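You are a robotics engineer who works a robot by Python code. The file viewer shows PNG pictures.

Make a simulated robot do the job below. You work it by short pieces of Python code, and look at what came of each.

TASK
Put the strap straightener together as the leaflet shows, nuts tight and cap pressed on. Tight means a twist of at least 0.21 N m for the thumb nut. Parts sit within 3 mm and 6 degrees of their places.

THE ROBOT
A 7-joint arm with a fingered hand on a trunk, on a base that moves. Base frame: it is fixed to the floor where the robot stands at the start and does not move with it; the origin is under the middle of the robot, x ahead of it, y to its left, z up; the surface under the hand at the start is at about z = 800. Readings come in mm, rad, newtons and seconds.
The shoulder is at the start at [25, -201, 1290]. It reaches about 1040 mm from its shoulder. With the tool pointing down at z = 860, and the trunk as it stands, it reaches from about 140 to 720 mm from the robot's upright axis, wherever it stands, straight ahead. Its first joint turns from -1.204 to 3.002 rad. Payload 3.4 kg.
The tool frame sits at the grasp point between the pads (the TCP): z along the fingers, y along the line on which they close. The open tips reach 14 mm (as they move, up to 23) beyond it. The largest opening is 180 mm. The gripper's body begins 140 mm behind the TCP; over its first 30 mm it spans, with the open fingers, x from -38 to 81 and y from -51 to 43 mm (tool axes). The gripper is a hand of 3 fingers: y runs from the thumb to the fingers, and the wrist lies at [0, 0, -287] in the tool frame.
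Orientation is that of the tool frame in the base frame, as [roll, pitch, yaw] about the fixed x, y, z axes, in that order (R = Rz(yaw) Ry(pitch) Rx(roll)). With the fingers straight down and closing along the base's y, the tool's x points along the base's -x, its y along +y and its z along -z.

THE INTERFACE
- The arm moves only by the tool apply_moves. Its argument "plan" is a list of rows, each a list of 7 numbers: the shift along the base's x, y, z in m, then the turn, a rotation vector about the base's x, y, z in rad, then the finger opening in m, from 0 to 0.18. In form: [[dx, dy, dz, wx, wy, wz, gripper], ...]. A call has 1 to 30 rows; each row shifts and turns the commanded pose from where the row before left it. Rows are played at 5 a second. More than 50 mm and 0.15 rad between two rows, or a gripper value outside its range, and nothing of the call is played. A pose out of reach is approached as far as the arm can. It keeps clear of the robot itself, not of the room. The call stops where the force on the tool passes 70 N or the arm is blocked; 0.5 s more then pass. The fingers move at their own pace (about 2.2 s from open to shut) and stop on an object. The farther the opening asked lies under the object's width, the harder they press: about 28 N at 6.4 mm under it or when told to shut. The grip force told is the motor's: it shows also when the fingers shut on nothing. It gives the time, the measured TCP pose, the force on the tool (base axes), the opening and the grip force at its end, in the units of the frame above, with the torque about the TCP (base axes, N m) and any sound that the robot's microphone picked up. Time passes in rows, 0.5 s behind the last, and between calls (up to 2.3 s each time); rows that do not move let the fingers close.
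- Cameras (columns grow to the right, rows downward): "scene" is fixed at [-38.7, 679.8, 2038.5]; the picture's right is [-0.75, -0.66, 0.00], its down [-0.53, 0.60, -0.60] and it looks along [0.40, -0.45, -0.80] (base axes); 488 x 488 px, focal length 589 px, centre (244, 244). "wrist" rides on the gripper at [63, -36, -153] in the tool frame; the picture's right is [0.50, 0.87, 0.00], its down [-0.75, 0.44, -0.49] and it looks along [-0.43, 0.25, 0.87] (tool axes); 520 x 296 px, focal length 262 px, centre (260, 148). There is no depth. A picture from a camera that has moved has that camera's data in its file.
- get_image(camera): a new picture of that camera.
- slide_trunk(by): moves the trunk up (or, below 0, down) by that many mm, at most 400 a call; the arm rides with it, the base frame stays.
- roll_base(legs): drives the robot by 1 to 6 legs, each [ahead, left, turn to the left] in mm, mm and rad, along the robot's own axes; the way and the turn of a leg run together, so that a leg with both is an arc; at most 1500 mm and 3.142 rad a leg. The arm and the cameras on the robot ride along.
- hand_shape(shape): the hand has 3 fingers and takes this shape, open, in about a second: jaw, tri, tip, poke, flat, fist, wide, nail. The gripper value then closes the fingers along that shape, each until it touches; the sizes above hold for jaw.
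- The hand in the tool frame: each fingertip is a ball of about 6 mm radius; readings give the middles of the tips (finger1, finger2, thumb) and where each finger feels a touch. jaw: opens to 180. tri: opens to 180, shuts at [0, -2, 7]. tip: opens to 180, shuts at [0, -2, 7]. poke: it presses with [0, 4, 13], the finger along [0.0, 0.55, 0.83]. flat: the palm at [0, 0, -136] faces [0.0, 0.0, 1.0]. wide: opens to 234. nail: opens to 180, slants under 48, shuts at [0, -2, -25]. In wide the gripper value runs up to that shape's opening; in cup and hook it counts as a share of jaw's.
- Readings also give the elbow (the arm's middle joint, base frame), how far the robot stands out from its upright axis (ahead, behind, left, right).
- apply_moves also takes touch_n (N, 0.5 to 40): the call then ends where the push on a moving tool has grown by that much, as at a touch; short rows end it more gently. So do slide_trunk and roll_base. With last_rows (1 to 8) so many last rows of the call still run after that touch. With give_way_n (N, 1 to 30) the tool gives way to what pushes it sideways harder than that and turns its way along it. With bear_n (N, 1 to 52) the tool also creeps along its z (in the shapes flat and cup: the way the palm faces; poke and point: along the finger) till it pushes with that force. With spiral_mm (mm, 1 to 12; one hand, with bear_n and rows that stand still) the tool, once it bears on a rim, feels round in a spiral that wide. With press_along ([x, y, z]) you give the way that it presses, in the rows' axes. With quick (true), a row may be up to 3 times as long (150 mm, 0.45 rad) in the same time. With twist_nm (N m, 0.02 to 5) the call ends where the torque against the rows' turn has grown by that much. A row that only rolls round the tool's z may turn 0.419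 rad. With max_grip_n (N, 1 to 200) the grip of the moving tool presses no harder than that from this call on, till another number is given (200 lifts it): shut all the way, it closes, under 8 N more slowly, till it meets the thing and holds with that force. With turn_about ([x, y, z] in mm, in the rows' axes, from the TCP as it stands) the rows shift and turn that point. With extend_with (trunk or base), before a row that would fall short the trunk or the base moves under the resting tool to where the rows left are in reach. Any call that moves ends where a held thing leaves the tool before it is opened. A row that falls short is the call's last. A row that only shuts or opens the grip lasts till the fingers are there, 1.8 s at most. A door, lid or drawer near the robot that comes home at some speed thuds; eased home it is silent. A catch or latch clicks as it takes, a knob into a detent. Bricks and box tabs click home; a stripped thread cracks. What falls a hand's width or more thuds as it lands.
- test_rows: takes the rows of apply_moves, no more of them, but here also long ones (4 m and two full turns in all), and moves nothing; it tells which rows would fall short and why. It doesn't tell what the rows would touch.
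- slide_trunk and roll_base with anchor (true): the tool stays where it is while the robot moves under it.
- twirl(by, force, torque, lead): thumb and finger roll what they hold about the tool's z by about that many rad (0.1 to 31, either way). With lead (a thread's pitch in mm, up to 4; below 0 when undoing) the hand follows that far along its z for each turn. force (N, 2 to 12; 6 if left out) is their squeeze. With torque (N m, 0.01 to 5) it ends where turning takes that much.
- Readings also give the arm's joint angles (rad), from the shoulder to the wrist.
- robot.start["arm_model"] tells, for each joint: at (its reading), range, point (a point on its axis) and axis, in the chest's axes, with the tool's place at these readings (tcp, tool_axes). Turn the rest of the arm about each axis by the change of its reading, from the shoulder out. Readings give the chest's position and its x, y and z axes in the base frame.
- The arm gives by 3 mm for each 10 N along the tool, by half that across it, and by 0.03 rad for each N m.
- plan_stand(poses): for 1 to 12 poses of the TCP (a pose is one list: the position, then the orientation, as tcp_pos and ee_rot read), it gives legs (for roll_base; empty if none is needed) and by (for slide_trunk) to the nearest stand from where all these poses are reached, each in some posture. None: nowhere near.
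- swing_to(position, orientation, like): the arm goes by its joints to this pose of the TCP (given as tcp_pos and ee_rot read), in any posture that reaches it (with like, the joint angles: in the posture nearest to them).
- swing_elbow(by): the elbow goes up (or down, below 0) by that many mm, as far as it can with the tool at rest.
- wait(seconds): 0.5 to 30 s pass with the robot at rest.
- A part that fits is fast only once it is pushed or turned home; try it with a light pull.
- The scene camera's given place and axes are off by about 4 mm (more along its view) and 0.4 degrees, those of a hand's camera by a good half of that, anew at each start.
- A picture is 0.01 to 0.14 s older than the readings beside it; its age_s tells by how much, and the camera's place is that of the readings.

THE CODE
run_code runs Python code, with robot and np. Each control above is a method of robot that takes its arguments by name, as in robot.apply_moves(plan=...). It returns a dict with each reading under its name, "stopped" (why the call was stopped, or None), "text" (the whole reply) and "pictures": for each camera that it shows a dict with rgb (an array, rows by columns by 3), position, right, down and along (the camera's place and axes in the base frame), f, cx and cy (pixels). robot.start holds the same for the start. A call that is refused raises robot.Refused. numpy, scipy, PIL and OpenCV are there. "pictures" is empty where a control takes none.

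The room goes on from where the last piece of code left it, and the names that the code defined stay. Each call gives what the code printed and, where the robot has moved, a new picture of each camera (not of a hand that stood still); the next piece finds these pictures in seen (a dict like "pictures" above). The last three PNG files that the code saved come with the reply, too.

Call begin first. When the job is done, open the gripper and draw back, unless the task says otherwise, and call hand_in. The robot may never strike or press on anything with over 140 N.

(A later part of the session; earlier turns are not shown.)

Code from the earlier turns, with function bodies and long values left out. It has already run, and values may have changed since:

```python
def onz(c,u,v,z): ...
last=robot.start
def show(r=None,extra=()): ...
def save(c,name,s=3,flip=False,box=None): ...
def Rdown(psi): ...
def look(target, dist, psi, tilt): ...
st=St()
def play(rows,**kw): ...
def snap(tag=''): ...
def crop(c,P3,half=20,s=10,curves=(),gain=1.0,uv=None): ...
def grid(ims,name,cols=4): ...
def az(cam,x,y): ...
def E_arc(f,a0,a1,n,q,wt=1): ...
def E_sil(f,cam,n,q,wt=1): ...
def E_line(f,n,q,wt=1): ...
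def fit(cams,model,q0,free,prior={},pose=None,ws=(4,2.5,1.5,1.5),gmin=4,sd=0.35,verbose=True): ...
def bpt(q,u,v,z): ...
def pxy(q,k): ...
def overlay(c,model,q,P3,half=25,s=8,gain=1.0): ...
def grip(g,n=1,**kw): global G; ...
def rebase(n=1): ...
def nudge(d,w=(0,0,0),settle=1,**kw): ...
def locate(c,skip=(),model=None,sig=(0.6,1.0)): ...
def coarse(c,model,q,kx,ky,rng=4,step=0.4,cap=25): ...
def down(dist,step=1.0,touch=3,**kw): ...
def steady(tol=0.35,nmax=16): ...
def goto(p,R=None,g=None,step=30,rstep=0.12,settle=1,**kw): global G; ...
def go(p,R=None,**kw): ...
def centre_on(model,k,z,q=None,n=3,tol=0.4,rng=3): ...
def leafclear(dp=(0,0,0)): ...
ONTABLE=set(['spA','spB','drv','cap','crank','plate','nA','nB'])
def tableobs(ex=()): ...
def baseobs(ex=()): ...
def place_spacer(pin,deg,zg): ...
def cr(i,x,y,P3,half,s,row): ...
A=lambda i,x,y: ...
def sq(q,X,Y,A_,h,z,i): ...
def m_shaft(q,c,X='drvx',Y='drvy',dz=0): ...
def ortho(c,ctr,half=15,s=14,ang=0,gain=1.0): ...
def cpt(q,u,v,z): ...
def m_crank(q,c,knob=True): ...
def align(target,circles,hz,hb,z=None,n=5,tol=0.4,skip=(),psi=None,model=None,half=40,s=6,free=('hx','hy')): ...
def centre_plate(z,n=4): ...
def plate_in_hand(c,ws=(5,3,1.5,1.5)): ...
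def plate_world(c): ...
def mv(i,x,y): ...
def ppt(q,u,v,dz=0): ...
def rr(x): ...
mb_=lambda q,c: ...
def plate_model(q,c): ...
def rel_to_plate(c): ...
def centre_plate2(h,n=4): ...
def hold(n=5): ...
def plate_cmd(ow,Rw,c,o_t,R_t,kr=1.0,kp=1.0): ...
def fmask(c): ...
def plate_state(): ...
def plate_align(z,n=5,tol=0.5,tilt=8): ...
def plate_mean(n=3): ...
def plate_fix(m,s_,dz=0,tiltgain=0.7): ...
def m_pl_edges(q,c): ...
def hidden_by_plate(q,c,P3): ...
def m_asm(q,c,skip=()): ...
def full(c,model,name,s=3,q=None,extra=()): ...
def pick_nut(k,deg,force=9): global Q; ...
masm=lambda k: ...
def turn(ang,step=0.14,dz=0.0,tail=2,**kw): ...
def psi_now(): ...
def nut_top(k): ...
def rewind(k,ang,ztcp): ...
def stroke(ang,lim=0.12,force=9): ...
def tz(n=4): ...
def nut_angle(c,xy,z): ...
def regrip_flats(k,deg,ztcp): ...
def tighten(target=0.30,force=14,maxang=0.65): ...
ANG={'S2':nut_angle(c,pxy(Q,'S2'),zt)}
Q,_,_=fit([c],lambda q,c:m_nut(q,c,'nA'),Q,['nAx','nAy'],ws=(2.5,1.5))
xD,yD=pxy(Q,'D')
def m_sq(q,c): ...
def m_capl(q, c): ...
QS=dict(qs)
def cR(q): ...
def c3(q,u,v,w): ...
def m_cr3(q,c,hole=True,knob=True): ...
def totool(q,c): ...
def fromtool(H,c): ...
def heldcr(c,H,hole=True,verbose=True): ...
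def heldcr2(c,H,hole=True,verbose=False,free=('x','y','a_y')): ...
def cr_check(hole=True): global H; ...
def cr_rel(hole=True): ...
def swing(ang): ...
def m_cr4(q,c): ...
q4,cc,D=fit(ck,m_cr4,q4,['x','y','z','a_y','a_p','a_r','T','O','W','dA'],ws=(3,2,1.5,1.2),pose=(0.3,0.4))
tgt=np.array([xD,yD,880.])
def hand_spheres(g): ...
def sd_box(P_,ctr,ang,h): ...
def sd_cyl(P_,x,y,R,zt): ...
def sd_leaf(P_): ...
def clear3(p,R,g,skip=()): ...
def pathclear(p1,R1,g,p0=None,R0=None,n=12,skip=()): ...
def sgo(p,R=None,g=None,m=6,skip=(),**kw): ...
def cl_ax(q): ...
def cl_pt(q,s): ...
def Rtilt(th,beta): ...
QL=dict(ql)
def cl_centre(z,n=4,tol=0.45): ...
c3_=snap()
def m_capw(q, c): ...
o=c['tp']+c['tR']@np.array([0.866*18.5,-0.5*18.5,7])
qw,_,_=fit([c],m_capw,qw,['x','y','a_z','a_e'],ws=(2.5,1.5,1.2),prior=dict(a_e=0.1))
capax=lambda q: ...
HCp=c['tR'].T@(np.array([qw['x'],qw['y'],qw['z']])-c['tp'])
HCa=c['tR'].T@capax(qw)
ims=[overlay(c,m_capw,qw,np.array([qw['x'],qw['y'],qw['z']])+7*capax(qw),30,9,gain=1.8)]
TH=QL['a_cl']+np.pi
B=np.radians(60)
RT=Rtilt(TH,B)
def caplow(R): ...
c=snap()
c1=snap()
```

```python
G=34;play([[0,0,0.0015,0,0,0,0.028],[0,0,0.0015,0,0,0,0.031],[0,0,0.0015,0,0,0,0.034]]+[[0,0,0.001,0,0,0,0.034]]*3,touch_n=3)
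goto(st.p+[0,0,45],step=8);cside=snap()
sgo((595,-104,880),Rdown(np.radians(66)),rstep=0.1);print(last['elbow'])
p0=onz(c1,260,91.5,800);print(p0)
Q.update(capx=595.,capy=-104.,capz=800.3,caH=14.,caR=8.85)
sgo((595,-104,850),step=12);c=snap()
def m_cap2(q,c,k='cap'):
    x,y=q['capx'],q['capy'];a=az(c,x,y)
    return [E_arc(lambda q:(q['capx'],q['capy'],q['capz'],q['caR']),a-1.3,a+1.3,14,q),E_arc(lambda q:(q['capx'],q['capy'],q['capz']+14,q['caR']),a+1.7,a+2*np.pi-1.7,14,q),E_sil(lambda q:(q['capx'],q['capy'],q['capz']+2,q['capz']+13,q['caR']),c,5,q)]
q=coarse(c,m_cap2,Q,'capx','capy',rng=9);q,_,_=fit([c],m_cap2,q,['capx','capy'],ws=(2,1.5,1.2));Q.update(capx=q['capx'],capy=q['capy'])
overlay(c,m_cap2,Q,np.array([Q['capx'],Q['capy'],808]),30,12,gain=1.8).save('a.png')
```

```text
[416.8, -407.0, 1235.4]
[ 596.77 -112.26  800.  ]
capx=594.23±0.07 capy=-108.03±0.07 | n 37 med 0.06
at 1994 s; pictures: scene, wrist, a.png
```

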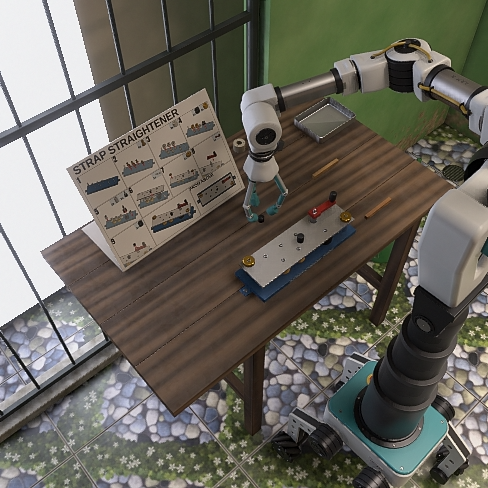

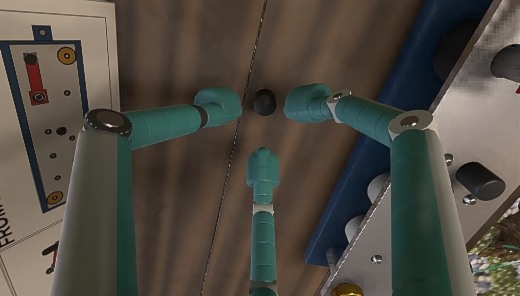

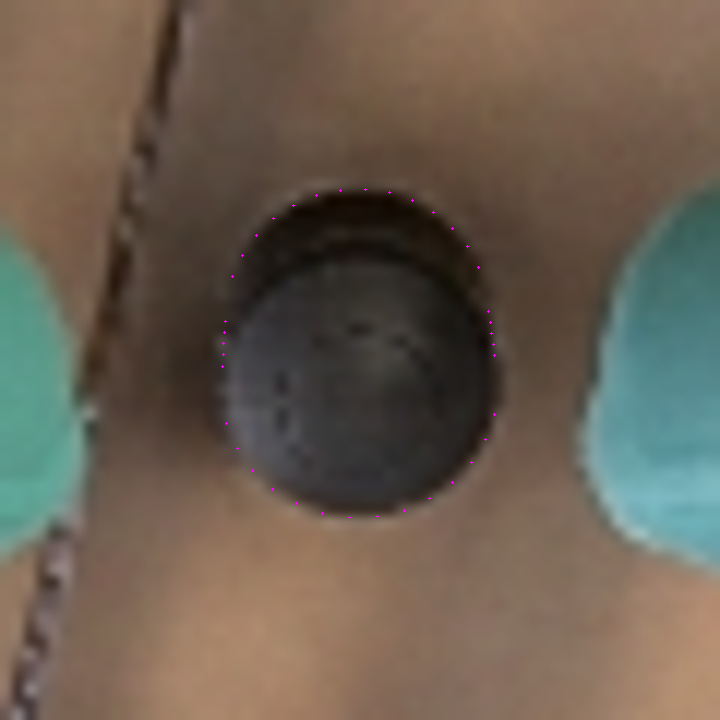

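```python
PS=np.radians(52);print(clear3((xD,yD,906),Rdown(PS),18,skip=('tip',)),clear3((xD,yD,906),Rdown(PS),34,skip=('tip',)))
go((Q['capx'],Q['capy'],850),Rdown(PS))
q,c=centre_on(m_cap2,'cap',850,n=2)
down(st.rp[2]-818,2,2.5);steady()
q,c=centre_on(m_cap2,'cap',817,q=q,n=4,rng=1.2);hold(3)
c1=snap();grip(0,4,max_grip_n=9);hold(3);show(extra=['touch']);c2=snap();zg=st.rp[2]
goto(st.p+[0,0,15],step=5);c3_=snap()
HZ=zg-800.3;print(HZ)
def heldcap(c):
    q=dict(Q);o=c['tp']+c['tR']@np.array([HCxy[0],HCxy[1],HZ]);q.update(capx=o[0],capy=o[1],capz=o[2])
    m=lambda q,c:m_cap2(q,c)[:2]
    c_=dict(c);q,_,_=fit([c],m,q,['capx','capy'],ws=(2.5,1.5,1.2),verbose=False)
    return q,c['tR'].T@(np.array([q['capx'],q['capy'],q['capz']])-c['tp'])
HCxy=np.zeros(2);ims=[]
for c_ in(c2,c3_):
    q,h=heldcap(c_);print(h);ims.append(overlay(c_,m_cap2,q,np.array([q['capx'],q['capy'],q['capz']+8]),25,12,gain=1.8))
grid(ims,'a.png',2)
```

```text
{'hub': (1.8, 'finger'), 'arm': (4.4, 'finger'), 'cknob': (35.5, 'finger'), 'plate': (36.0, 'finger')} {'hub': (6.3, 'finger'), 'arm': (7.7, 'finger'), 'pknob': (31.4, 'finger'), 'cknob': (35.5, 'finger')}
  centre cap [ 594.1 -107.8] d [-0.04  0.5  -0.66] w [-3.24 -0.91 -0.  ]
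  centre cap [ 594.2 -107.8] d [-0.06  0.5  -0.66] w [-3.26 -0.89 -0.  ]
  down -> z 818.4 F [0.2, -0.6, 0.0] T [0.02, 0.0, 0.0] stop  
  centre cap [ 594.1 -107.5] d [-0.66 -0.03 -1.44] w [-2.55 -1.34 -0.  ]
  centre cap [ 594.  -108.6] d [ 0.38 -0.4   1.07] w [-2.48 -1.67 -0.  ]
  centre cap [ 594.1 -107.9] d [ 0.04  0.55 -1.28] w [-3.65 -0.97 -0.  ]
  centre cap [ 594.2 -108.5] d [ 0.43 -0.54  1.02] w [-2.41 -1.36 -0.  ]
  t 2005.5 z 816.1 meanF [-0.16, -0.04, 0.25] T [0.01, 0.03, -0.04] gap 35.4 gf 0.1 tips [[19.1, 12.2, 7.2], [-19.7, 12.1, 7.6], [-0.1, -23.4, 7.5]] 
  t 2008.2 z 816.2 meanF [0.17, -0.06, 0.21] T [0.01, -0.03, -0.01] gap 15.7 gf 8.9 tips [[12.0, 6.9, 7.5], [-12.0, 7.4, 7.1], [0.1, -10.7, 6.6]] 
t 2008.2 stop None tcp [593.8, -107.6, 816.7] rot [3.139, 0.001, -2.227] F [-0.3, -0.3, 0.8] T [0.01, -0.03, -0.01] gap 15.7 gf 8.9 ('touch', [[8.2, 4.7, 6.5], [-8.1, 5.5, 7.0], [-0.2, -6.7, 6.1]])
15.9359486221731
[ 0.54  2.07 15.94]
[ 0.35  2.46 15.94]
at 2011 s; pictures: scene, wrist, a.png
```

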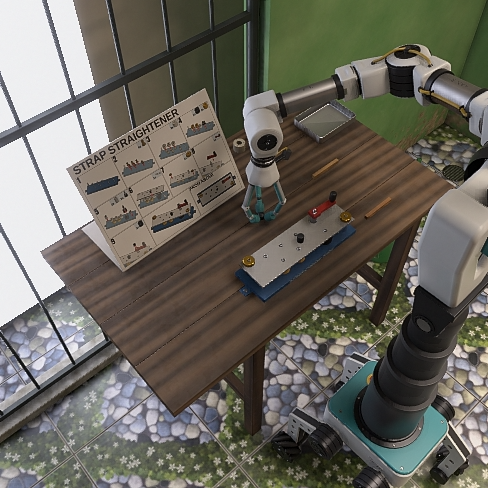

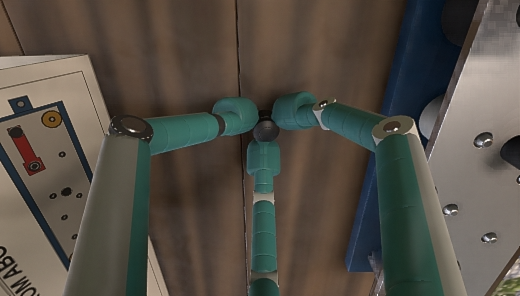

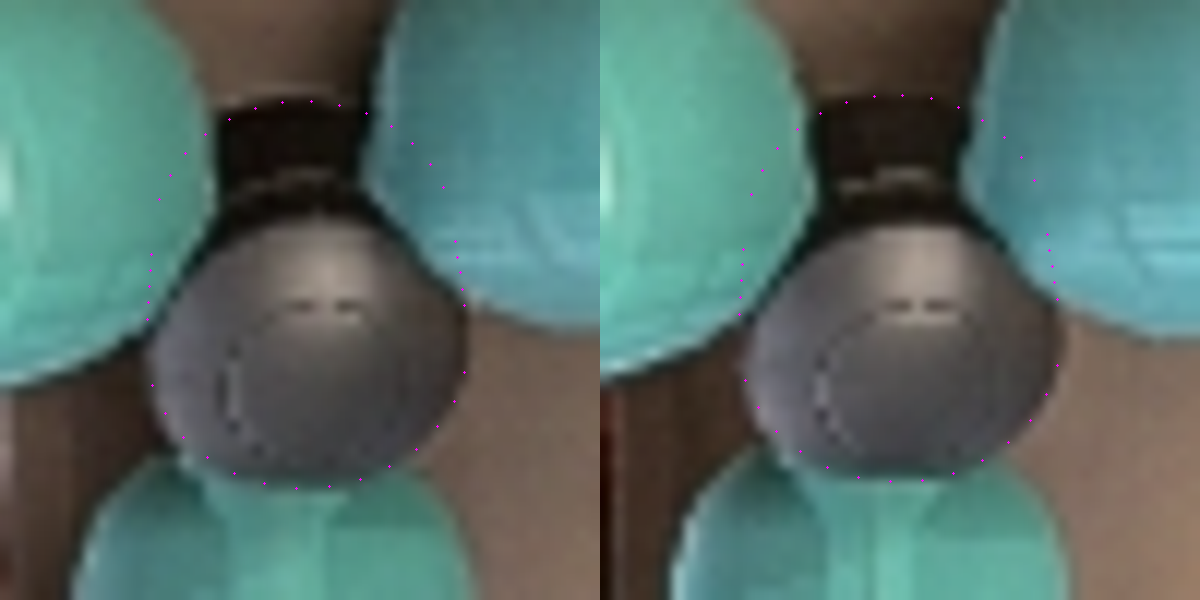

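```python
HCxy=h[:2].copy()
go((st.p[0],st.p[1],950),step=20)
pT=np.array([xD,yD,0])-Rdown(PS)@np.r_[HCxy,0]
sgo((pT[0],pT[1],950),Rdown(PS),step=20)
def tipfit(c,q0=None):
    q0=dict(q0 or QS);m=lambda q,c:m_sq(q,c)[:1];q0['shZ3']=900.3
    q,_,_=fit([c],m,q0,['shx','shy'],ws=(2.5,1.5,1.2),verbose=False);return q
c=locate(snap(),model=masm('D'));qt=tipfit(c);qc,h=heldcap(c);print(c['D'],h,qt['shx'],qt['shy'],qc['capx'],qc['capy'],qc['capz'])
crop(c,np.array([xD,yD,905.]),32,12,[e[0](qt) for e in m_sq(qt,c)[:1]]+[e[0](qc) for e in m_cap2(qc,c)[:2]]+[e[0](q4) for e in m_cr4(q4,c)],gain=1.3).save('a.png')
```

```text
[ 0.57 -0.34  0.42  0.11 -0.26 -0.06] [ 0.24  1.91 15.93] 463.9839628452648 -161.06939703533288 463.9723160017751 -162.35587768165576 935.0176363839325
at 2018 s; pictures: scene, wrist, a.png
```

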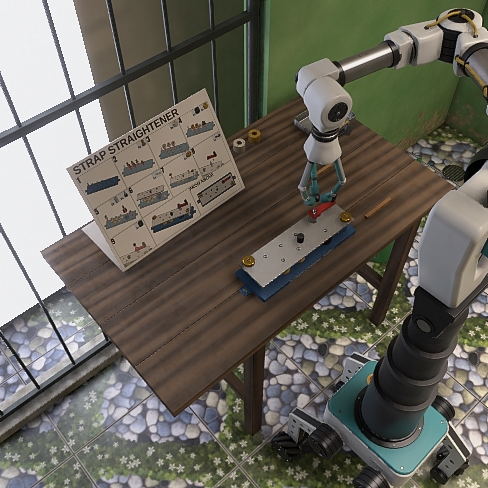

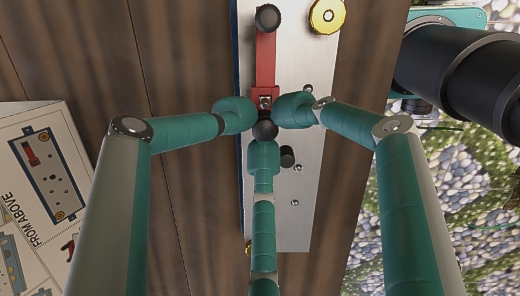

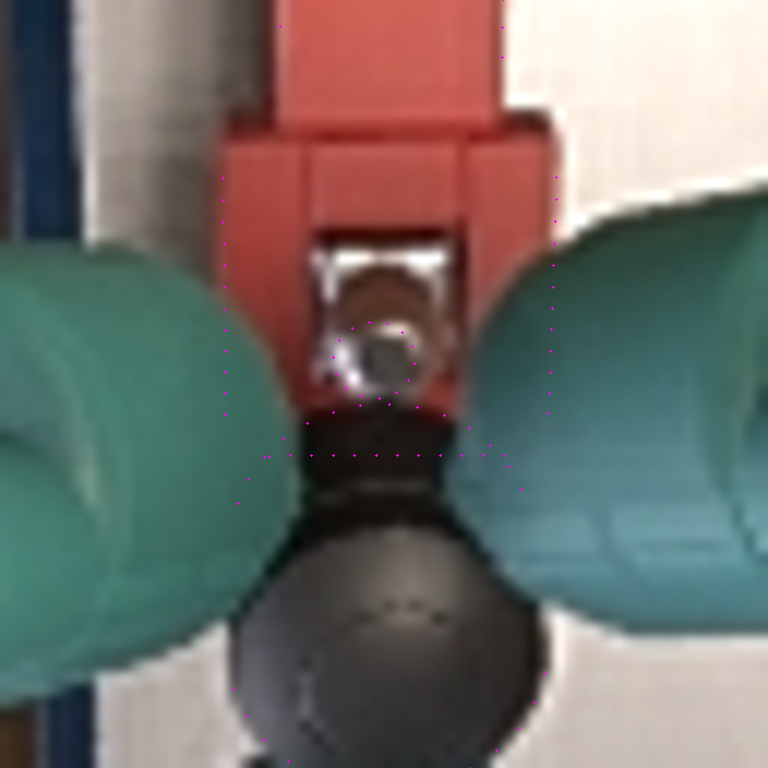

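```python
TIP=np.array([463.45,-161.4]);HCxy=np.array([0.3,2.2])
def cap_align(n=5,tol=0.4):
    for i in range(n):
        c=locate(snap(),model=masm('D'));o=c['tp']+c['tR']@np.r_[HCxy,HZ];d=np.r_[TIP-o[:2],0];w=np.cross(c['tR'][:,2],[0,0,-1.]);qc,h=heldcap(c)
        print('  d',d,'bottom',round(o[2],1),'w',w*1000,'held',h,'D',c['D'][:3])
        if np.linalg.norm(d)<tol: break
        if i<n-1: nudge(d*0.65);steady()
    return c
goto(st.p+[0,0,-29],step=6);c=cap_align()
down(2.0,0.7,2);steady();c=cap_align(4,0.5);ims=[crop(c,None,32,8,gain=1.3,uv=(264,118))]
for k in range(2):
    r=down(2.5,0.5,2);hold(4);c=cap_align(1);ims.append(crop(c,None,32,8,gain=1.3,uv=(264,118)))
    if last['mean force'][2]>1.0 if 'mean force' in last else False: break
grid(ims,'a.png',3)
```

```text
d [-0.44  0.76  0.  ] bottom 906.8 w [ 1.1  -5.85  0.  ] held [-0.12  1.98 15.93] D [-0.93  0.6   0.79]
  d [0.   0.54 0.  ] bottom 907.2 w [ 1.52 -5.64  0.  ] held [ 0.04  2.05 15.93] D [-0.48  0.72  0.04]
  d [-0.27 -0.75  0.  ] bottom 906.9 w [ 1.45 -5.02  0.  ] held [-0.13  2.11 15.93] D [ 0.16 -0.38  0.19]
  d [-0.5 -0.3  0. ] bottom 906.9 w [ 1.57 -5.03  0.  ] held [-0.14  2.09 15.93] D [ 0.1  -0.42  0.19]
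  d [0.32 0.49 0.  ] bottom 906.9 w [ 0.99 -5.37  0.  ] held [ 0.27  2.26 15.94] D [0.07 0.45 0.68]
  down -> z 920.4 F [0.7, 0.3, -0.1] T [0.01, -0.01, 0.02] stop  
  d [0.41 0.54 0.  ] bottom 905.0 w [ 1.34 -5.33  0.  ] held [-0.13  2.32 15.93] D [-0.13  0.49  0.67]
  d [0.41 0.47 0.  ] bottom 905.1 w [ 1.32 -5.33  0.  ] held [-0.04  2.31 15.93] D [-0.12  0.56  0.67]
  d [-0.62  0.09  0.  ] bottom 904.9 w [ 1.17 -4.88  0.  ] held [-0.01  2.32 15.94] D [0.24 0.56 0.5 ]
  d [-0.2  -0.25  0.  ] bottom 904.9 w [ 1.1  -4.98  0.  ] held [ 0.06  2.17 15.93] D [0.26 0.5  0.51]
  down -> z 918.4 F [-0.3, -0.1, -0.1] T [0.01, 0.0, 0.0] stop  
  t 2032.7 z 918.4 meanF [-0.01, -0.06, 0.25] T [-0.03, 0.01, 0.0] gap 16.5 gf 9.2 tips [[10.8, 6.7, 5.8], [-10.8, 7.9, 5.3], [-0.2, -10.6, 6.5]] 
  d [-0.12 -0.3   0.  ] bottom 902.9 w [ 1.69 -5.52  0.  ] held [ 0.02  2.46 15.94] D [-0.4   0.65  0.46]
  down -> z 915.5 F [-0.3, 0.2, 0.5] T [-0.03, -0.01, 0.0] stop  
  t 2034.8 z 915.4 meanF [0.27, 0.36, -0.37] T [-0.03, 0.0, -0.02] gap 16.8 gf 8.7 tips [[10.8, 6.7, 5.8], [-12.2, 7.3, 5.0], [0.3, -11.2, 6.2]] 
  d [-0.04  0.1   0.  ] bottom 900.1 w [ 1.47 -5.14  0.  ] held [-0.16  2.08 15.93] D [-0.29  0.82  0.62]
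at 2035 s; pictures: scene, wrist, a.png
```

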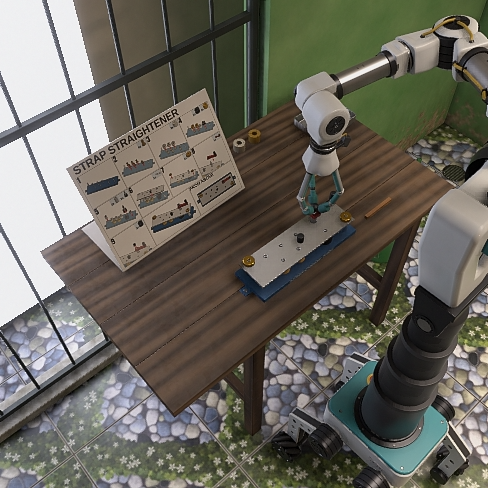

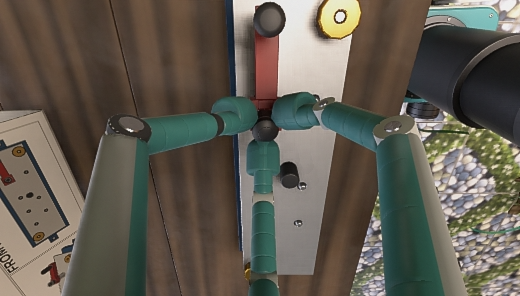

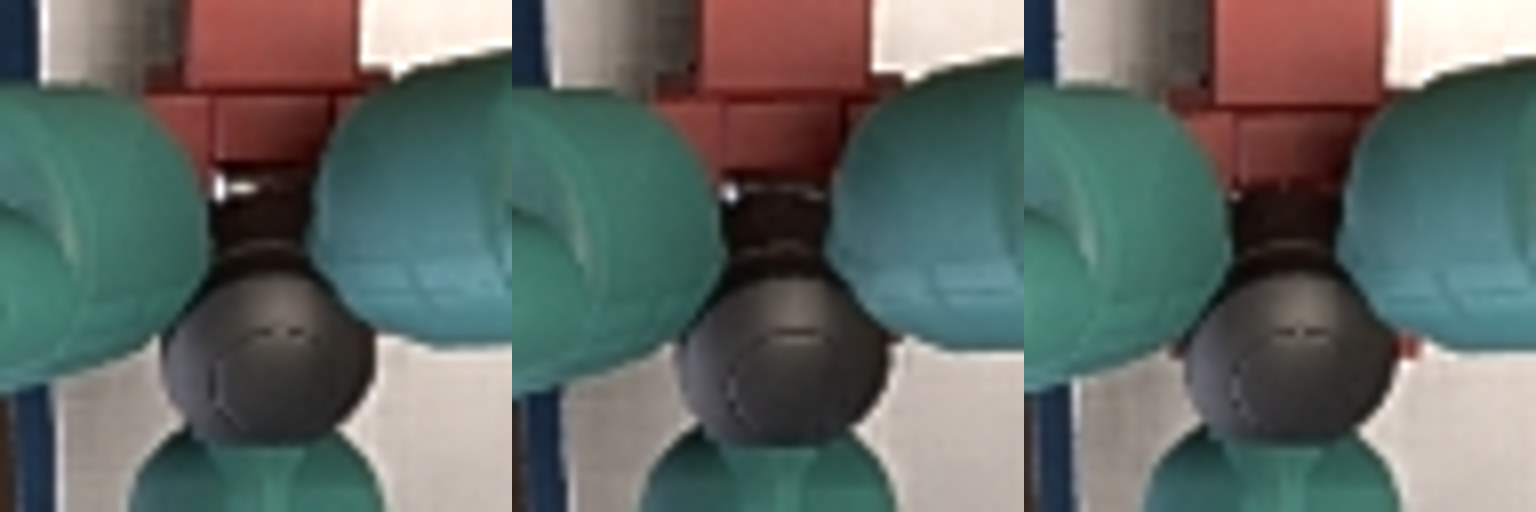

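```python
ims=[]
for k in range(8):
    r=down(1.5,0.5,2.5);r2=hold(4);f=r2['mean force'][2];c=cap_align(1);ims.append(crop(c,None,32,6,gain=1.3,uv=(264,118)))
    if f>1.5 or st.rp[2]<905.5: break
grid(ims,'a.png',4)
```

```text
down -> z 914.3 F [-0.3, -0.1, 1.1] T [-0.03, -0.01, -0.01] stop  
  t 2036.8 z 914.2 meanF [-0.16, -0.3, 0.28] T [0.0, 0.02, -0.01] gap 16.1 gf 8.6 tips [[10.8, 6.7, 5.8], [-11.2, 6.8, 6.0], [0.3, -11.2, 6.2]] 
  d [0.02 0.32 0.  ] bottom 898.2 w [ 0.66 -6.45  0.  ] held [ 0.03  1.75 15.93] D [-0.13  0.21 -0.07]
  down -> z 911.9 F [-0.4, -0.6, 0.4] T [-0.01, 0.03, -0.02] stop  
  t 2038.7 z 912.3 meanF [-0.13, 0.14, 0.11] T [0.03, 0.04, -0.02] gap 15.1 gf 9.1 tips [[11.6, 5.6, 5.9], [-11.2, 6.8, 6.0], [0.2, -11.5, 6.5]] 
  d [-0.38 -0.32  0.  ] bottom 897.1 w [ 0.58 -5.68  0.  ] held [ 0.35  1.85 15.93] D [-0.46  0.13  0.73]
  down -> z 911.6 F [-0.2, 0.2, 0.6] T [-0.03, 0.01, -0.01] stop  
  t 2040.5 z 911.2 meanF [-0.28, -0.19, 0.04] T [0.02, 0.0, -0.02] gap 15.0 gf 8.8 tips [[10.8, 7.2, 6.1], [-11.2, 6.8, 6.0], [0.2, -11.5, 6.5]] 
  d [-0.06 -0.1   0.  ] bottom 895.3 w [ 0.58 -6.42  0.  ] held [ 0.24  1.84 15.93] D [-0.37  0.21 -0.01]
  down -> z 909.7 F [0.6, -0.8, 0.2] T [-0.02, 0.01, 0.0] stop  
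  t 2042.2 z 909.6 meanF [-0.42, -0.08, 0.08] T [0.01, 0.01, 0.01] gap 15.0 gf 9.5 tips [[10.8, 7.2, 6.1], [-11.2, 6.8, 6.0], [0.2, -11.5, 6.5]] 
  d [-0.31  0.05  0.  ] bottom 893.9 w [ 0.42 -6.34  0.  ] held [ 0.29  1.72 15.93] D [0.73 0.25 0.17]
  down -> z 907.7 F [-0.4, 0.4, 0.2] T [0.03, 0.04, 0.01] stop  
  t 2044.1 z 907.6 meanF [-0.24, -0.25, -0.08] T [0.0, -0.03, -0.01] gap 15.1 gf 8.6 tips [[10.8, 7.2, 6.1], [-11.2, 6.8, 6.0], [0.2, -11.5, 6.5]] 
  d [-0.11  0.18  0.  ] bottom 892.2 w [ 0.47 -6.35  0.  ] held [ 0.26  1.98 15.93] D [-0.15  0.21  0.46]
  down -> z 907.5 F [0.2, 0.2, 1.0] T [0.01, 0.05, 0.02] stop  
  t 2046.3 z 907.4 meanF [-0.49, 0.05, 0.66] T [0.01, 0.06, -0.01] gap 16.2 gf 9.0 tips [[10.8, 7.2, 6.1], [-12.1, 6.8, 5.1], [0.2, -9.8, 6.5]] 
  d [ 0.31 -0.25  0.  ] bottom 891.4 w [ 1.05 -6.99  0.  ] held [ 0.14  2.28 15.94] D [-0.41  0.2  -0.09]
  down -> z 904.8 F [-1.0, 0.4, 1.9] T [0.0, 0.03, 0.02] stop  
  t 2048.7 z 904.7 meanF [-0.42, -0.32, 2.36] T [0.01, -0.02, -0.03] gap 16.2 gf 8.4 tips [[11.2, 6.0, 6.0], [-11.2, 7.0, 5.8], [0.1, -10.7, 6.3]] 
  d [ 0.77 -0.41  0.  ] bottom 889.6 w [ 0.85 -6.8   0.  ] held [-0.53  1.72 15.93] D [0.63 0.77 0.74]
at 2049 s; pictures: scene, wrist, a.png
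```

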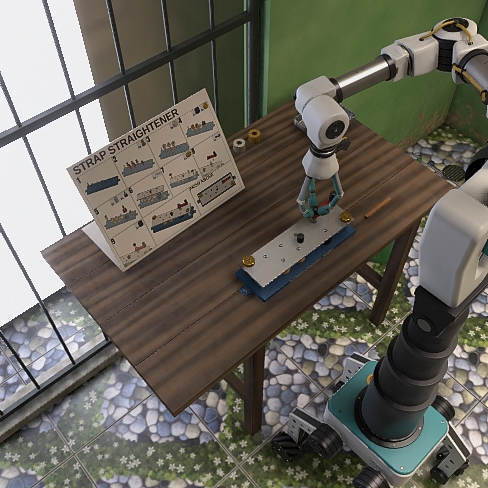

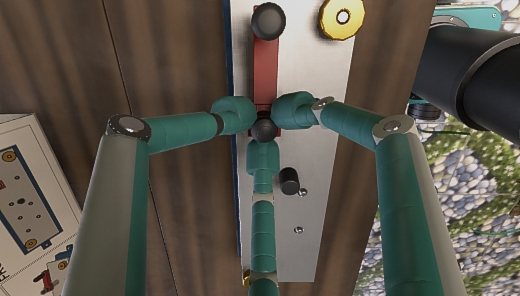

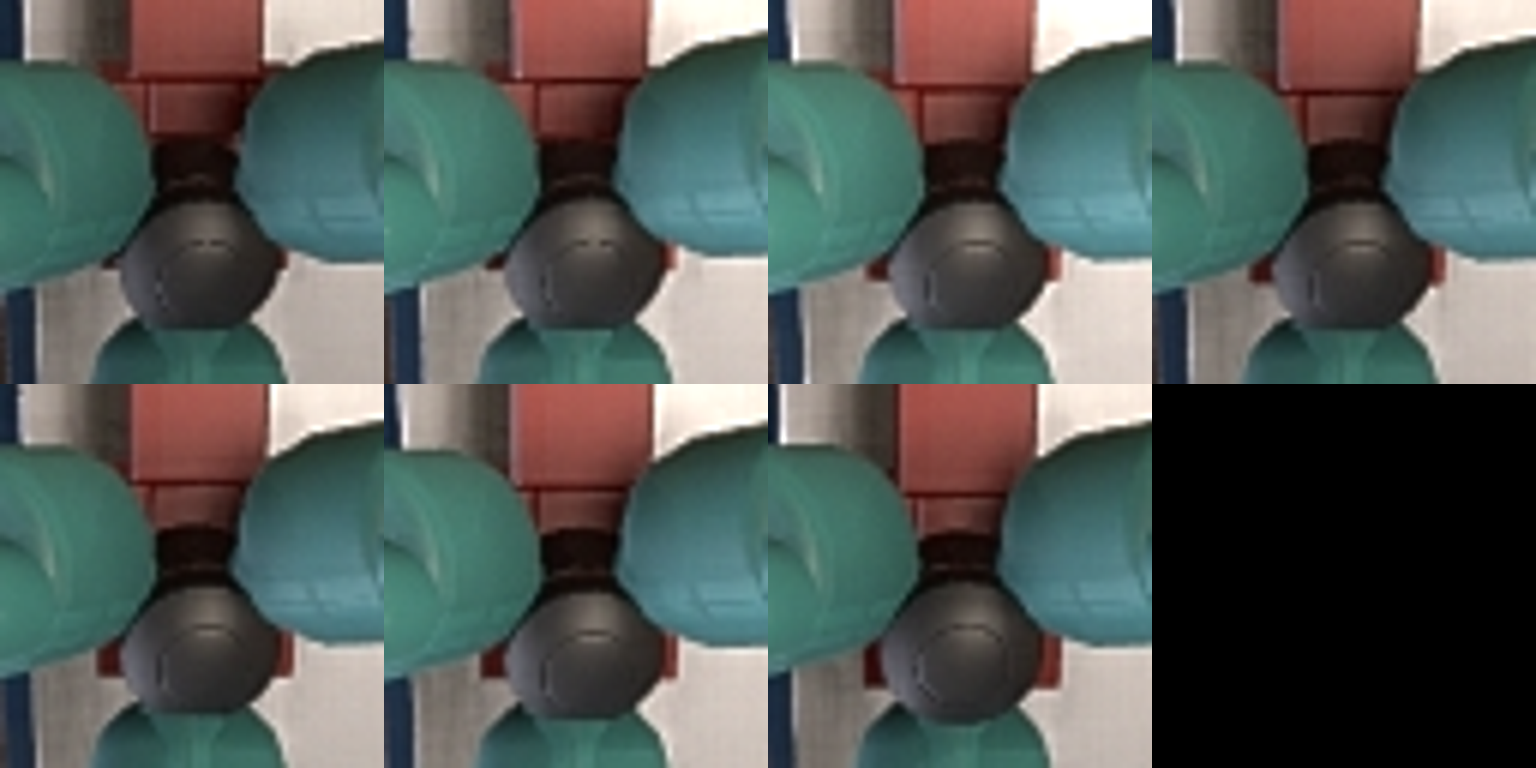

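```python
nudge((0,0,1.5));hold(3)
grip(32,4);goto(st.p+[0,0,28],step=6);rebase()
if 'cap' in ONTABLE: ONTABLE.remove('cap')
c=locate(snap(),model=masm('D'));cPre=c
q=dict(Q);q.update(capx=TIP[0],capy=TIP[1],capz=891.5)
q,_,_=fit([c],m_cap2,q,['capx','capy'],ws=(2,1.5,1.2));print(c['tp'])
ims=[overlay(c,m_cap2,q,np.array([*TIP,898.]),30,9,gain=1.5)]
grip(0,6,max_grip_n=20);show(extra=['touch','fingertips'])
HCxy=np.zeros(2)
def tool_align(n=5,tol=0.45):
    for i in range(n):
        c=locate(snap(),model=masm('D'));o=c['tp']+c['tR']@np.array([0,0,12.]);d=np.r_[TIP-o[:2],0]
        print('  d',d,'z',round(c['tp'][2],1),'D',c['D'][:3])
        if np.linalg.norm(d)<tol: break
        if i<n-1: nudge(d*0.65);steady()
    return c
down(st.rp[2]-925,1.5,2.5);steady();c=tool_align()
for k in range(10):
    r=down(1.2,0.6,2.5);r2=hold(4)
    if r2['mean force'][2]>1.2: break
c=tool_align(1);ims.append(crop(c,None,30,9,gain=1.5,uv=(262,118)));grid(ims,'a.png',2)
```

```text
t 2049.9 z 906.0 meanF [-0.4, -0.05, 0.3] T [-0.03, -0.01, -0.01] gap 16.2 gf 8.9 tips [[11.2, 6.0, 6.0], [-11.8, 6.6, 6.0], [0.1, -10.7, 6.3]] 
capx=463.65±0.07 capy=-161.55±0.08 | n 38 med 0.23
[ 465.28 -162.43  934.83]
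t 2056.7 stop None tcp [464.7, -163.1, 934.2] rot [3.139, -0.005, -2.226] F [0.4, -0.3, -0.1] T [0.01, 0.0, 0.0] gap 0.2 gf 20.0 ('touch', None) ('fingertips', [[3.7, 3.0, 7.6], [-2.6, 3.9, 8.4], [-0.6, -2.6, 5.5]])
  down -> z 924.9 F [0.0, 0.5, -0.4] T [-0.03, -0.02, 0.0] stop  
  d [-1.8   1.13  0.  ] z 925.1 D [ 0.78 -0.05  0.31]
  d [-0.78 -0.12  0.  ] z 925.0 D [ 0.15 -0.23  0.17]
  d [-0.25  1.    0.  ] z 925.1 D [-0.25  0.71  0.71]
  d [-0.35 -0.32  0.  ] z 925.2 D [-0.11  0.25  0.33]
  d [-0.35 -0.3   0.  ] z 925.2 D [-0.11  0.28  0.28]
  down -> z 923.1 F [-1.0, -0.7, 0.4] T [0.01, -0.02, -0.02] stop  
  t 2064.9 z 923.0 meanF [-0.29, -0.13, -0.01] T [0.02, -0.02, 0.01] gap 0.2 gf 20.4 tips [[3.7, 3.0, 7.6], [-2.6, 3.9, 8.4], [-0.6, -2.6, 5.5]] 
  down -> z 922.7 F [0.1, 0.7, -1.0] T [0.0, 0.01, -0.02] stop  
  t 2066.4 z 922.7 meanF [0.13, -0.08, -0.03] T [0.01, 0.01, -0.01] gap 0.2 gf 20.3 tips [[3.7, 3.0, 7.6], [-2.6, 3.9, 8.4], [-0.6, -2.6, 5.5]] 
  down -> z 922.2 F [-0.2, 0.5, 3.2] T [-0.03, 0.01, 0.0] stop  
  t 2068.2 z 922.2 meanF [-0.01, 0.41, 2.59] T [0.01, -0.01, -0.03] gap 0.2 gf 20.1 tips [[3.7, 3.0, 7.6], [-2.6, 3.9, 8.4], [-0.6, -2.6, 5.5]] 
  d [0.04 0.05 0.  ] z 922.5 D [-0.13  0.17  0.25]
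at 2068 s; pictures: scene, wrist, a.png
```

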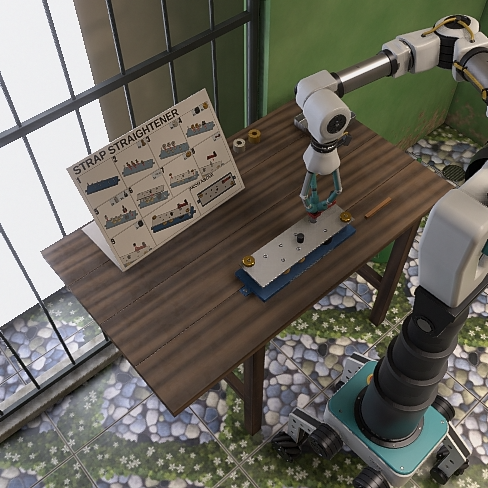

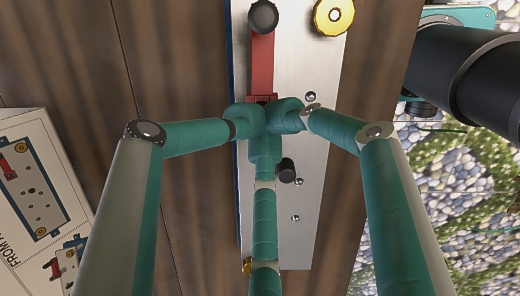

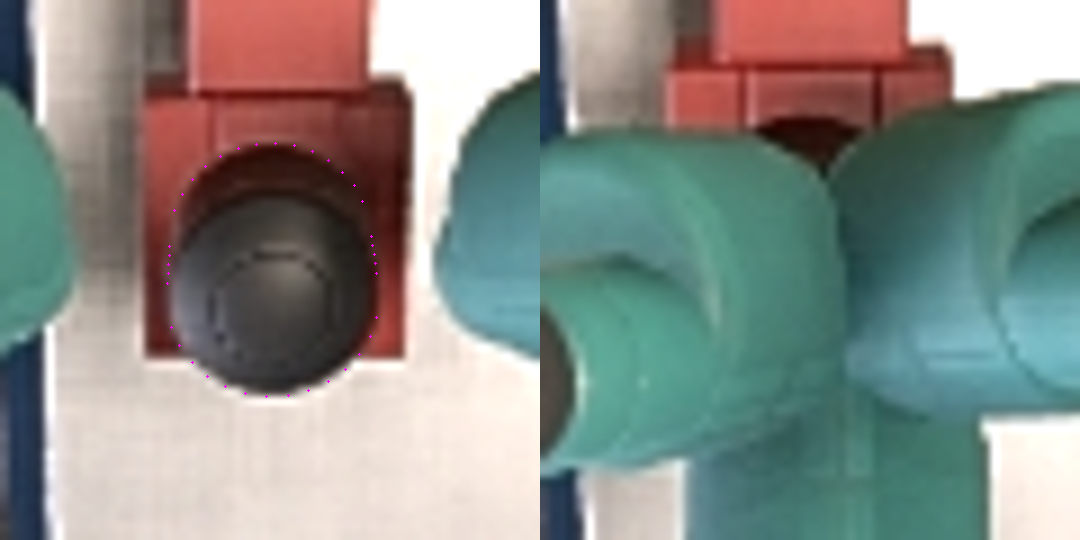

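```python
known=set(last.keys());log=[]
def press_step(dz):
    r=play([[0,0,-dz/2000,0,0,0,0]]*2+[[0]*7]*4);f=r.get('mean force',r['force'])
    extra=[l for l in r['text'].split('\n') if any(w in l.lower() for w in('sound','click','heard','crack','thud'))]
    c=locate(snap(),model=masm('D'))
    print('cmd',round(st.p[2],1),'z',round(st.rp[2],2),'vis',round(c['tp'][2],2),'xy',np.round(c['tp'][:2]-TIP,1),'F',f,'gap',r['finger_gap'],'tipz',np.round(np.mean([t[2] for t in r['fingertips']]),1),r['stopped'] or '',extra);return r,f,extra
for k in range(12):
    r,f,extra=press_step(1.3)
    if f[2]>30 or extra or np.hypot(f[0],f[1])>8 or r['finger_gap']>6: break
```

```text
cmd 920.1 z 922.0 vis 922.31 xy [0.1 0.4] F [-0.03, 0.44, 5.03] gap 0.2 tipz 6.7  []
cmd 918.8 z 922.1 vis 922.1 xy [0.2 0.7] F [-0.82, 0.47, 8.8] gap 0.2 tipz 6.6  ['heard: snap']
at 2071 s; pictures: scene, wrist
```

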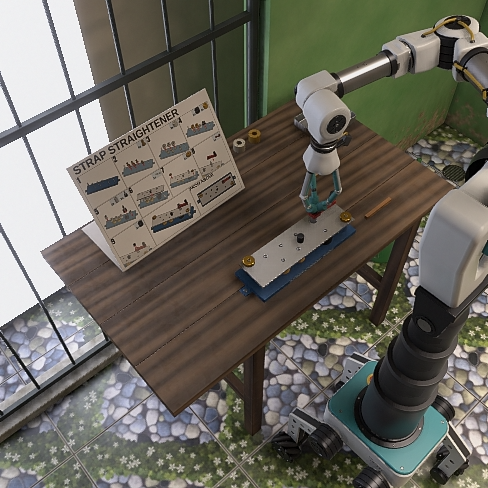

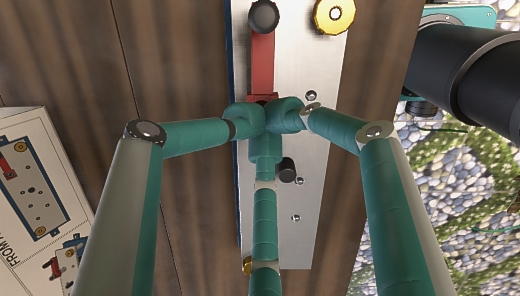

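```python
for k in range(3):
    r,f,extra=press_step(1.2)
    if f[2]>17: break
goto(np.r_[st.p[:2],932],step=3);rebase();grip(32,4,max_grip_n=8)
down(st.rp[2]-915,1.5,2.5);steady();c=tool_align(4,0.6)
down(st.rp[2]-908,1,2.5);steady();hold(3)
grip(0,4,max_grip_n=8);r=hold(5);show(extra=['touch']);c0=locate(snap(),model=masm('D'));ims=[crop(c0,np.array([*TIP,895.])+[-3,-20,0],50,5,gain=1.3)]
for k in range(5):
    r=play([[0,0,0.0003,0,0,0,0]]*2+[[0]*7]*5);f=r['mean force'];c=locate(snap(),model=masm('D'));qc,h=heldcap(c)
    print('cmd',round(st.p[2],1),'z',round(st.rp[2],1),'vis',round(c['tp'][2],1),'F',f,'held',h,[l for l in r['text'].split('\n') if 'heard' in l])
    if f[2]<-2.0: break
ims.append(crop(c,np.array([*TIP,895.])+[-3,-20,0],50,5,gain=1.3));grid(ims,'a.png',2)
```

```text
cmd 917.6 z 922.05 vis 922.02 xy [-0.1  0.6] F [0.32, 0.74, 11.4] gap 0.2 tipz 6.5  []
cmd 916.4 z 922.03 vis 921.95 xy [-0.2  0.6] F [-0.12, 0.75, 13.89] gap 0.2 tipz 6.5  []
cmd 915.2 z 921.97 vis 921.82 xy [-0.1  0.9] F [-0.6, 0.02, 15.68] gap 0.2 tipz 6.5  []
  down -> z 914.9 F [0.1, -0.2, 0.1] T [-0.01, -0.03, -0.01] stop  
  d [0.42 0.18 0.  ] z 914.8 D [ 0.06 -0.29 -0.05]
  down -> z 908.0 F [0.5, -0.6, -0.4] T [0.0, -0.01, 0.0] stop  
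  t 2085.3 z 907.9 meanF [0.0, -0.1, -0.34] T [0.01, 0.0, 0.0] gap 31.9 gf 0.1 tips [[18.9, 10.8, 7.5], [-19.4, 11.1, 6.8], [-0.3, -22.4, 6.3]] 
  t 2088.2 z 907.5 meanF [-0.07, -0.33, 0.09] T [-0.01, -0.03, 0.01] gap 14.9 gf 5.8 tips [[11.4, 7.4, 6.5], [-12.1, 6.5, 6.7], [-0.5, -12.9, 6.8]] 
t 2088.2 stop None tcp [463.7, -160.5, 907.5] rot [3.138, -0.004, -2.226] F [-0.1, 0.5, -1.0] T [-0.01, -0.03, 0.01] gap 14.9 gf 5.8 ('touch', [[7.1, 5.1, 6.7], [-8.1, 4.6, 7.0], [-0.5, -8.4, 7.0]])
cmd 908.9 z 907.5 vis 907.9 F [0.22, -0.47, -0.14] held [ 0.14  0.26 15.94] []
cmd 909.5 z 907.9 vis 908.8 F [0.01, -0.26, -1.04] held [ 0.03  0.04 15.94] []
cmd 910.1 z 908.4 vis 909.0 F [-0.05, -0.34, -1.37] held [ 0.06 -0.   15.94] []
cmd 910.7 z 909.1 vis 909.7 F [-0.06, -0.14, -1.42] held [ 0.18  0.05 15.94] []
cmd 911.3 z 909.6 vis 910.2 F [0.01, -0.24, -1.19] held [ 0.26  0.16 15.94] []
at 2096 s; pictures: scene, wrist, a.png
```

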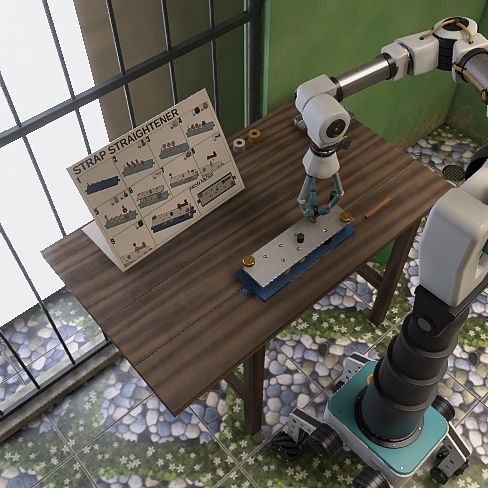

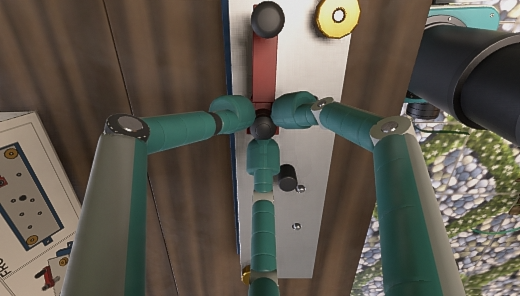

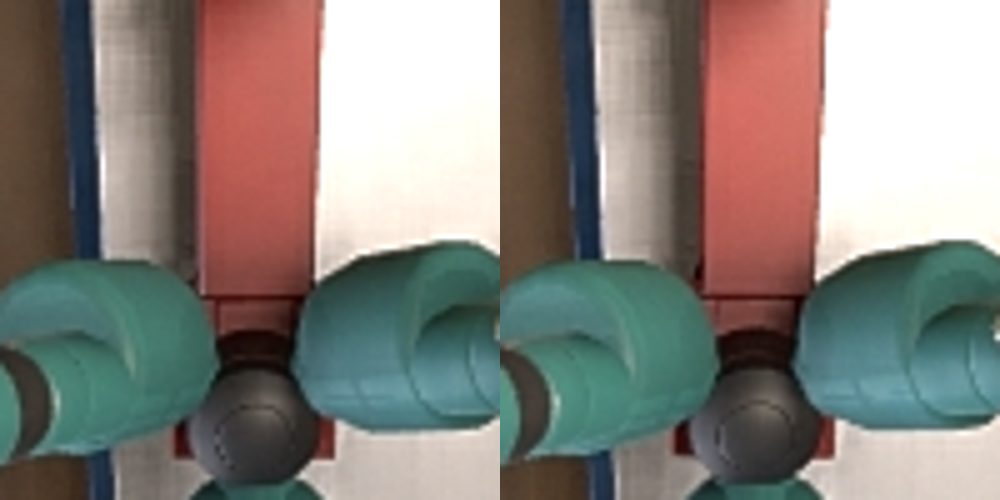

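```python
for k in range(8):
    r=play([[0,0,-0.0004,0,0,0,0]]*2+[[0]*7]*4);f=r['mean force'];print(round(st.rp[2],1),f,[l for l in r['text'].split('\n') if 'heard' in l])
    if f[2]>1.5: break
nudge((0,0,0.6));grip(36,4);goto(st.p+[0,0,45],step=8);rebase()
fin=[]
sgo((xD-3,yD-15,960),g=70)
for psi_ in (20,80,140,200,260):
    sgo((xD-3,yD-15,950),Rdown(np.radians(psi_)));fin.append(locate(snap(),model=masm('D')))
q6,cc,D=fit(fin,m_cr4,q4,['x','y','z','a_y','a_p','a_r'],ws=(3,2,1.5,1.2),pose=(0.3,0.4));print(np.degrees([q6['a_y'],q6['a_p'],q6['a_r']]))
q=dict(Q);q.update(capx=TIP[0],capy=TIP[1],capz=891.0)
q,_,_=fit(fin,m_cap2,q,['capx','capy','capz'],ws=(2,1.5,1.2),pose=(0.3,0.4))
sgo((520,-165,965),Rdown(np.radians(142)),g=100)
p,R=look(tgt+[0,0,4],240,np.radians(142),np.radians(72));print(clear3(p,R,110))
sgo(p+[0,0,45],R,g=110);sgo(p,R,step=15,m=14);cS2=locate(snap(),model=masm('D'))
crop(cS2,np.array([xD,yD-22,880.]),60,9,gain=1.3).rotate(180).save('a.png')
```

```text
909.6 [0.29, -0.1, -1.37] []
908.3 [0.05, 0.15, -0.92] []
907.8 [-0.09, 0.1, -0.28] []
907.5 [0.04, -0.1, -0.21] []
907.1 [0.35, -0.31, 1.67] []
x=463.44±0.14 y=-161.46±0.14 z=889.65±0.23 a_y=-1.7260±0.00 a_p=0.0684±0.00 a_r=0.0020±0.00 | n 419 med 0.13
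[-98.89   3.92   0.12]
capx=463.79±0.14 capy=-161.14±0.14 capz=890.87±0.34 | n 189 med 0.11
{'tip': (29.2, 'finger'), 'hub': (37.2, 'finger'), 'arm': (39.3, 'finger'), 'cknob': (50.5, 'finger')}
at 2141 s; pictures: scene, wrist, a.png
```

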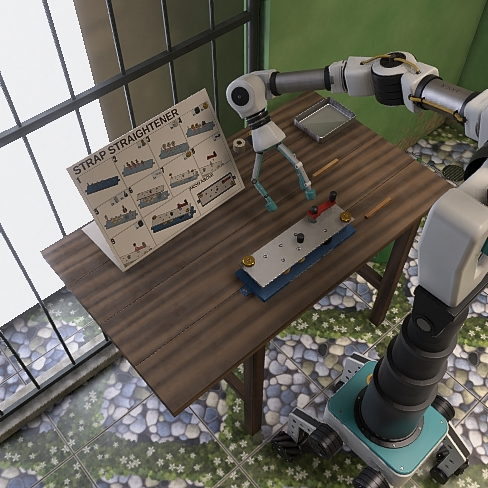

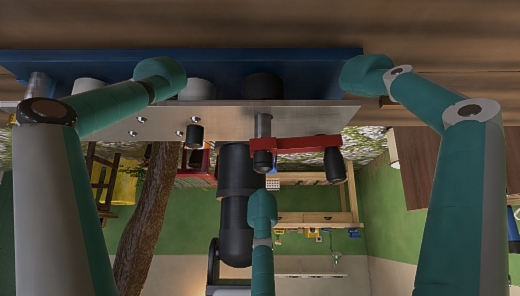

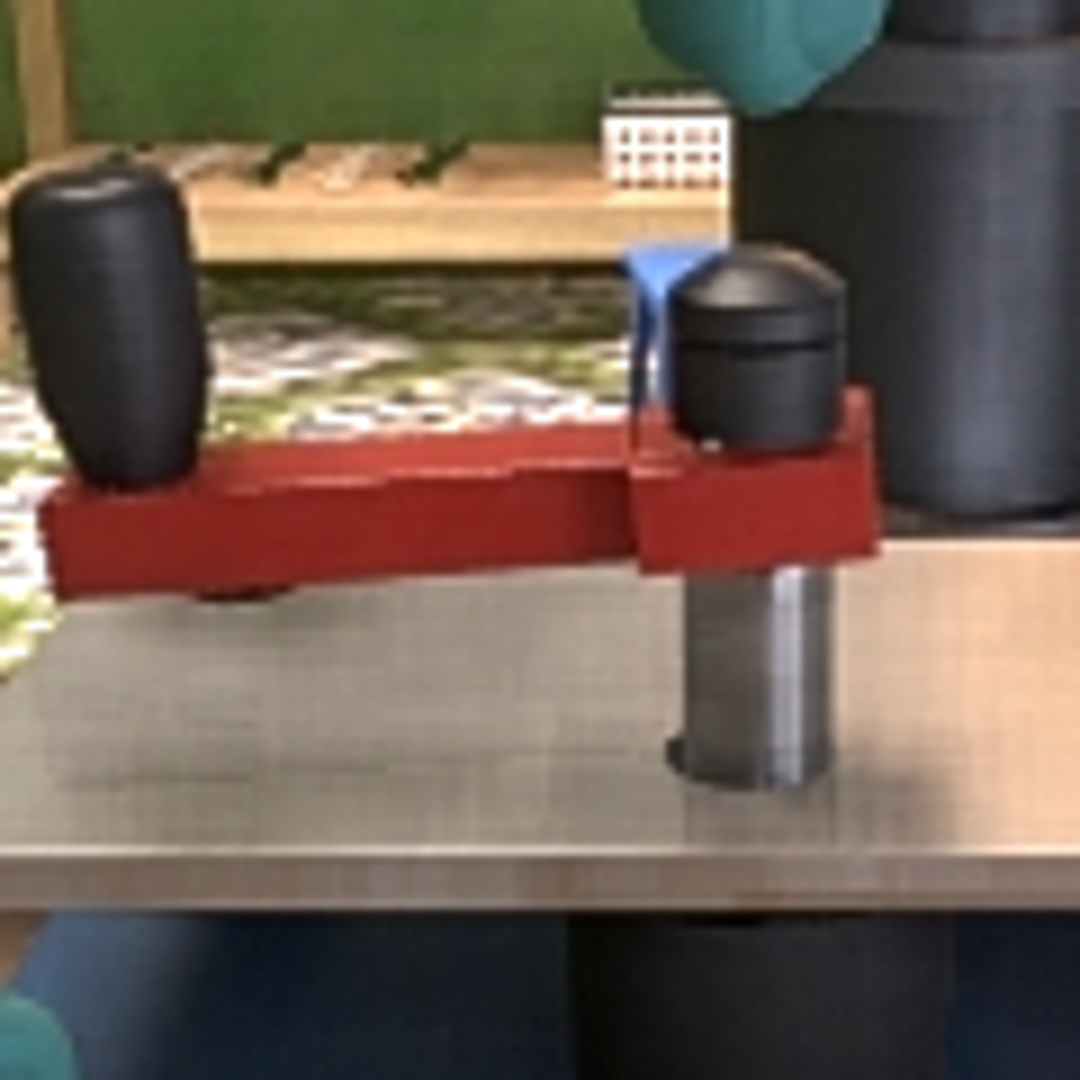

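```python
sgo(st.p+[15,0,50],step=15)
tg2=bpt(Q,-20,18,835);p,R=look(tg2,265,np.radians(142),np.radians(68));print(p,clear3(p,R,150))
sgo(p+[0,0,70],R,g=150,m=14);sgo(p,R,step=15,m=14);print(leafclear());cF=snap();save(cF,'a.png',3,flip=True)
sgo(p+[-10,0,110],step=20,m=12);sgo((540,-70,980),Rdown(np.radians(142)),g=60)
x,y=pxy(Q,'S1');sgo((x,y,960),g=44);sgo((x,y,892),step=15,m=5);st.nz=869;c,zt=nut_top('S1');print('S1',zt,np.degrees(nut_angle(c,(x,y),zt)),'was',np.degrees(ANG['S1']));sgo((x,y,965),m=5)
x,y=pxy(Q,'S2');sgo((x,y,965),Rdown(np.radians(142)));print(clear3((x,y,900),st.R,44));sgo((x,y,900),step=15,m=8);c,zt=nut_top('S2');print('S2',zt,np.degrees(nut_angle(c,(x,y),zt)),'was',ANG['S2'],np.degrees(ANG['S2']));sgo((x,y,975),m=8)
```

```text
[566.16 -79.72 860.51] {'table': (16.6, 'finger'), 'leaf': (28.3, 'cam'), 'pknob': (43.3, 'finger'), 'plate': (44.8, 'finger')}
{'fore': 51, 'wrist': 51, 'hand': 65, 'knuckle': 208}
S1 869.6901427641225 17.86096703653485 was 17.929541190544438
{'arm': (12.0, 'finger'), 'hub': (14.4, 'finger'), 'nut2': (20.9, 'finger'), 'cknob': (24.5, 'finger')}
S2 869.0289137394462 16.56281576097997 was 0.3435110434184029 19.68173300400966
at 2176 s; pictures: scene, wrist, a.png
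```

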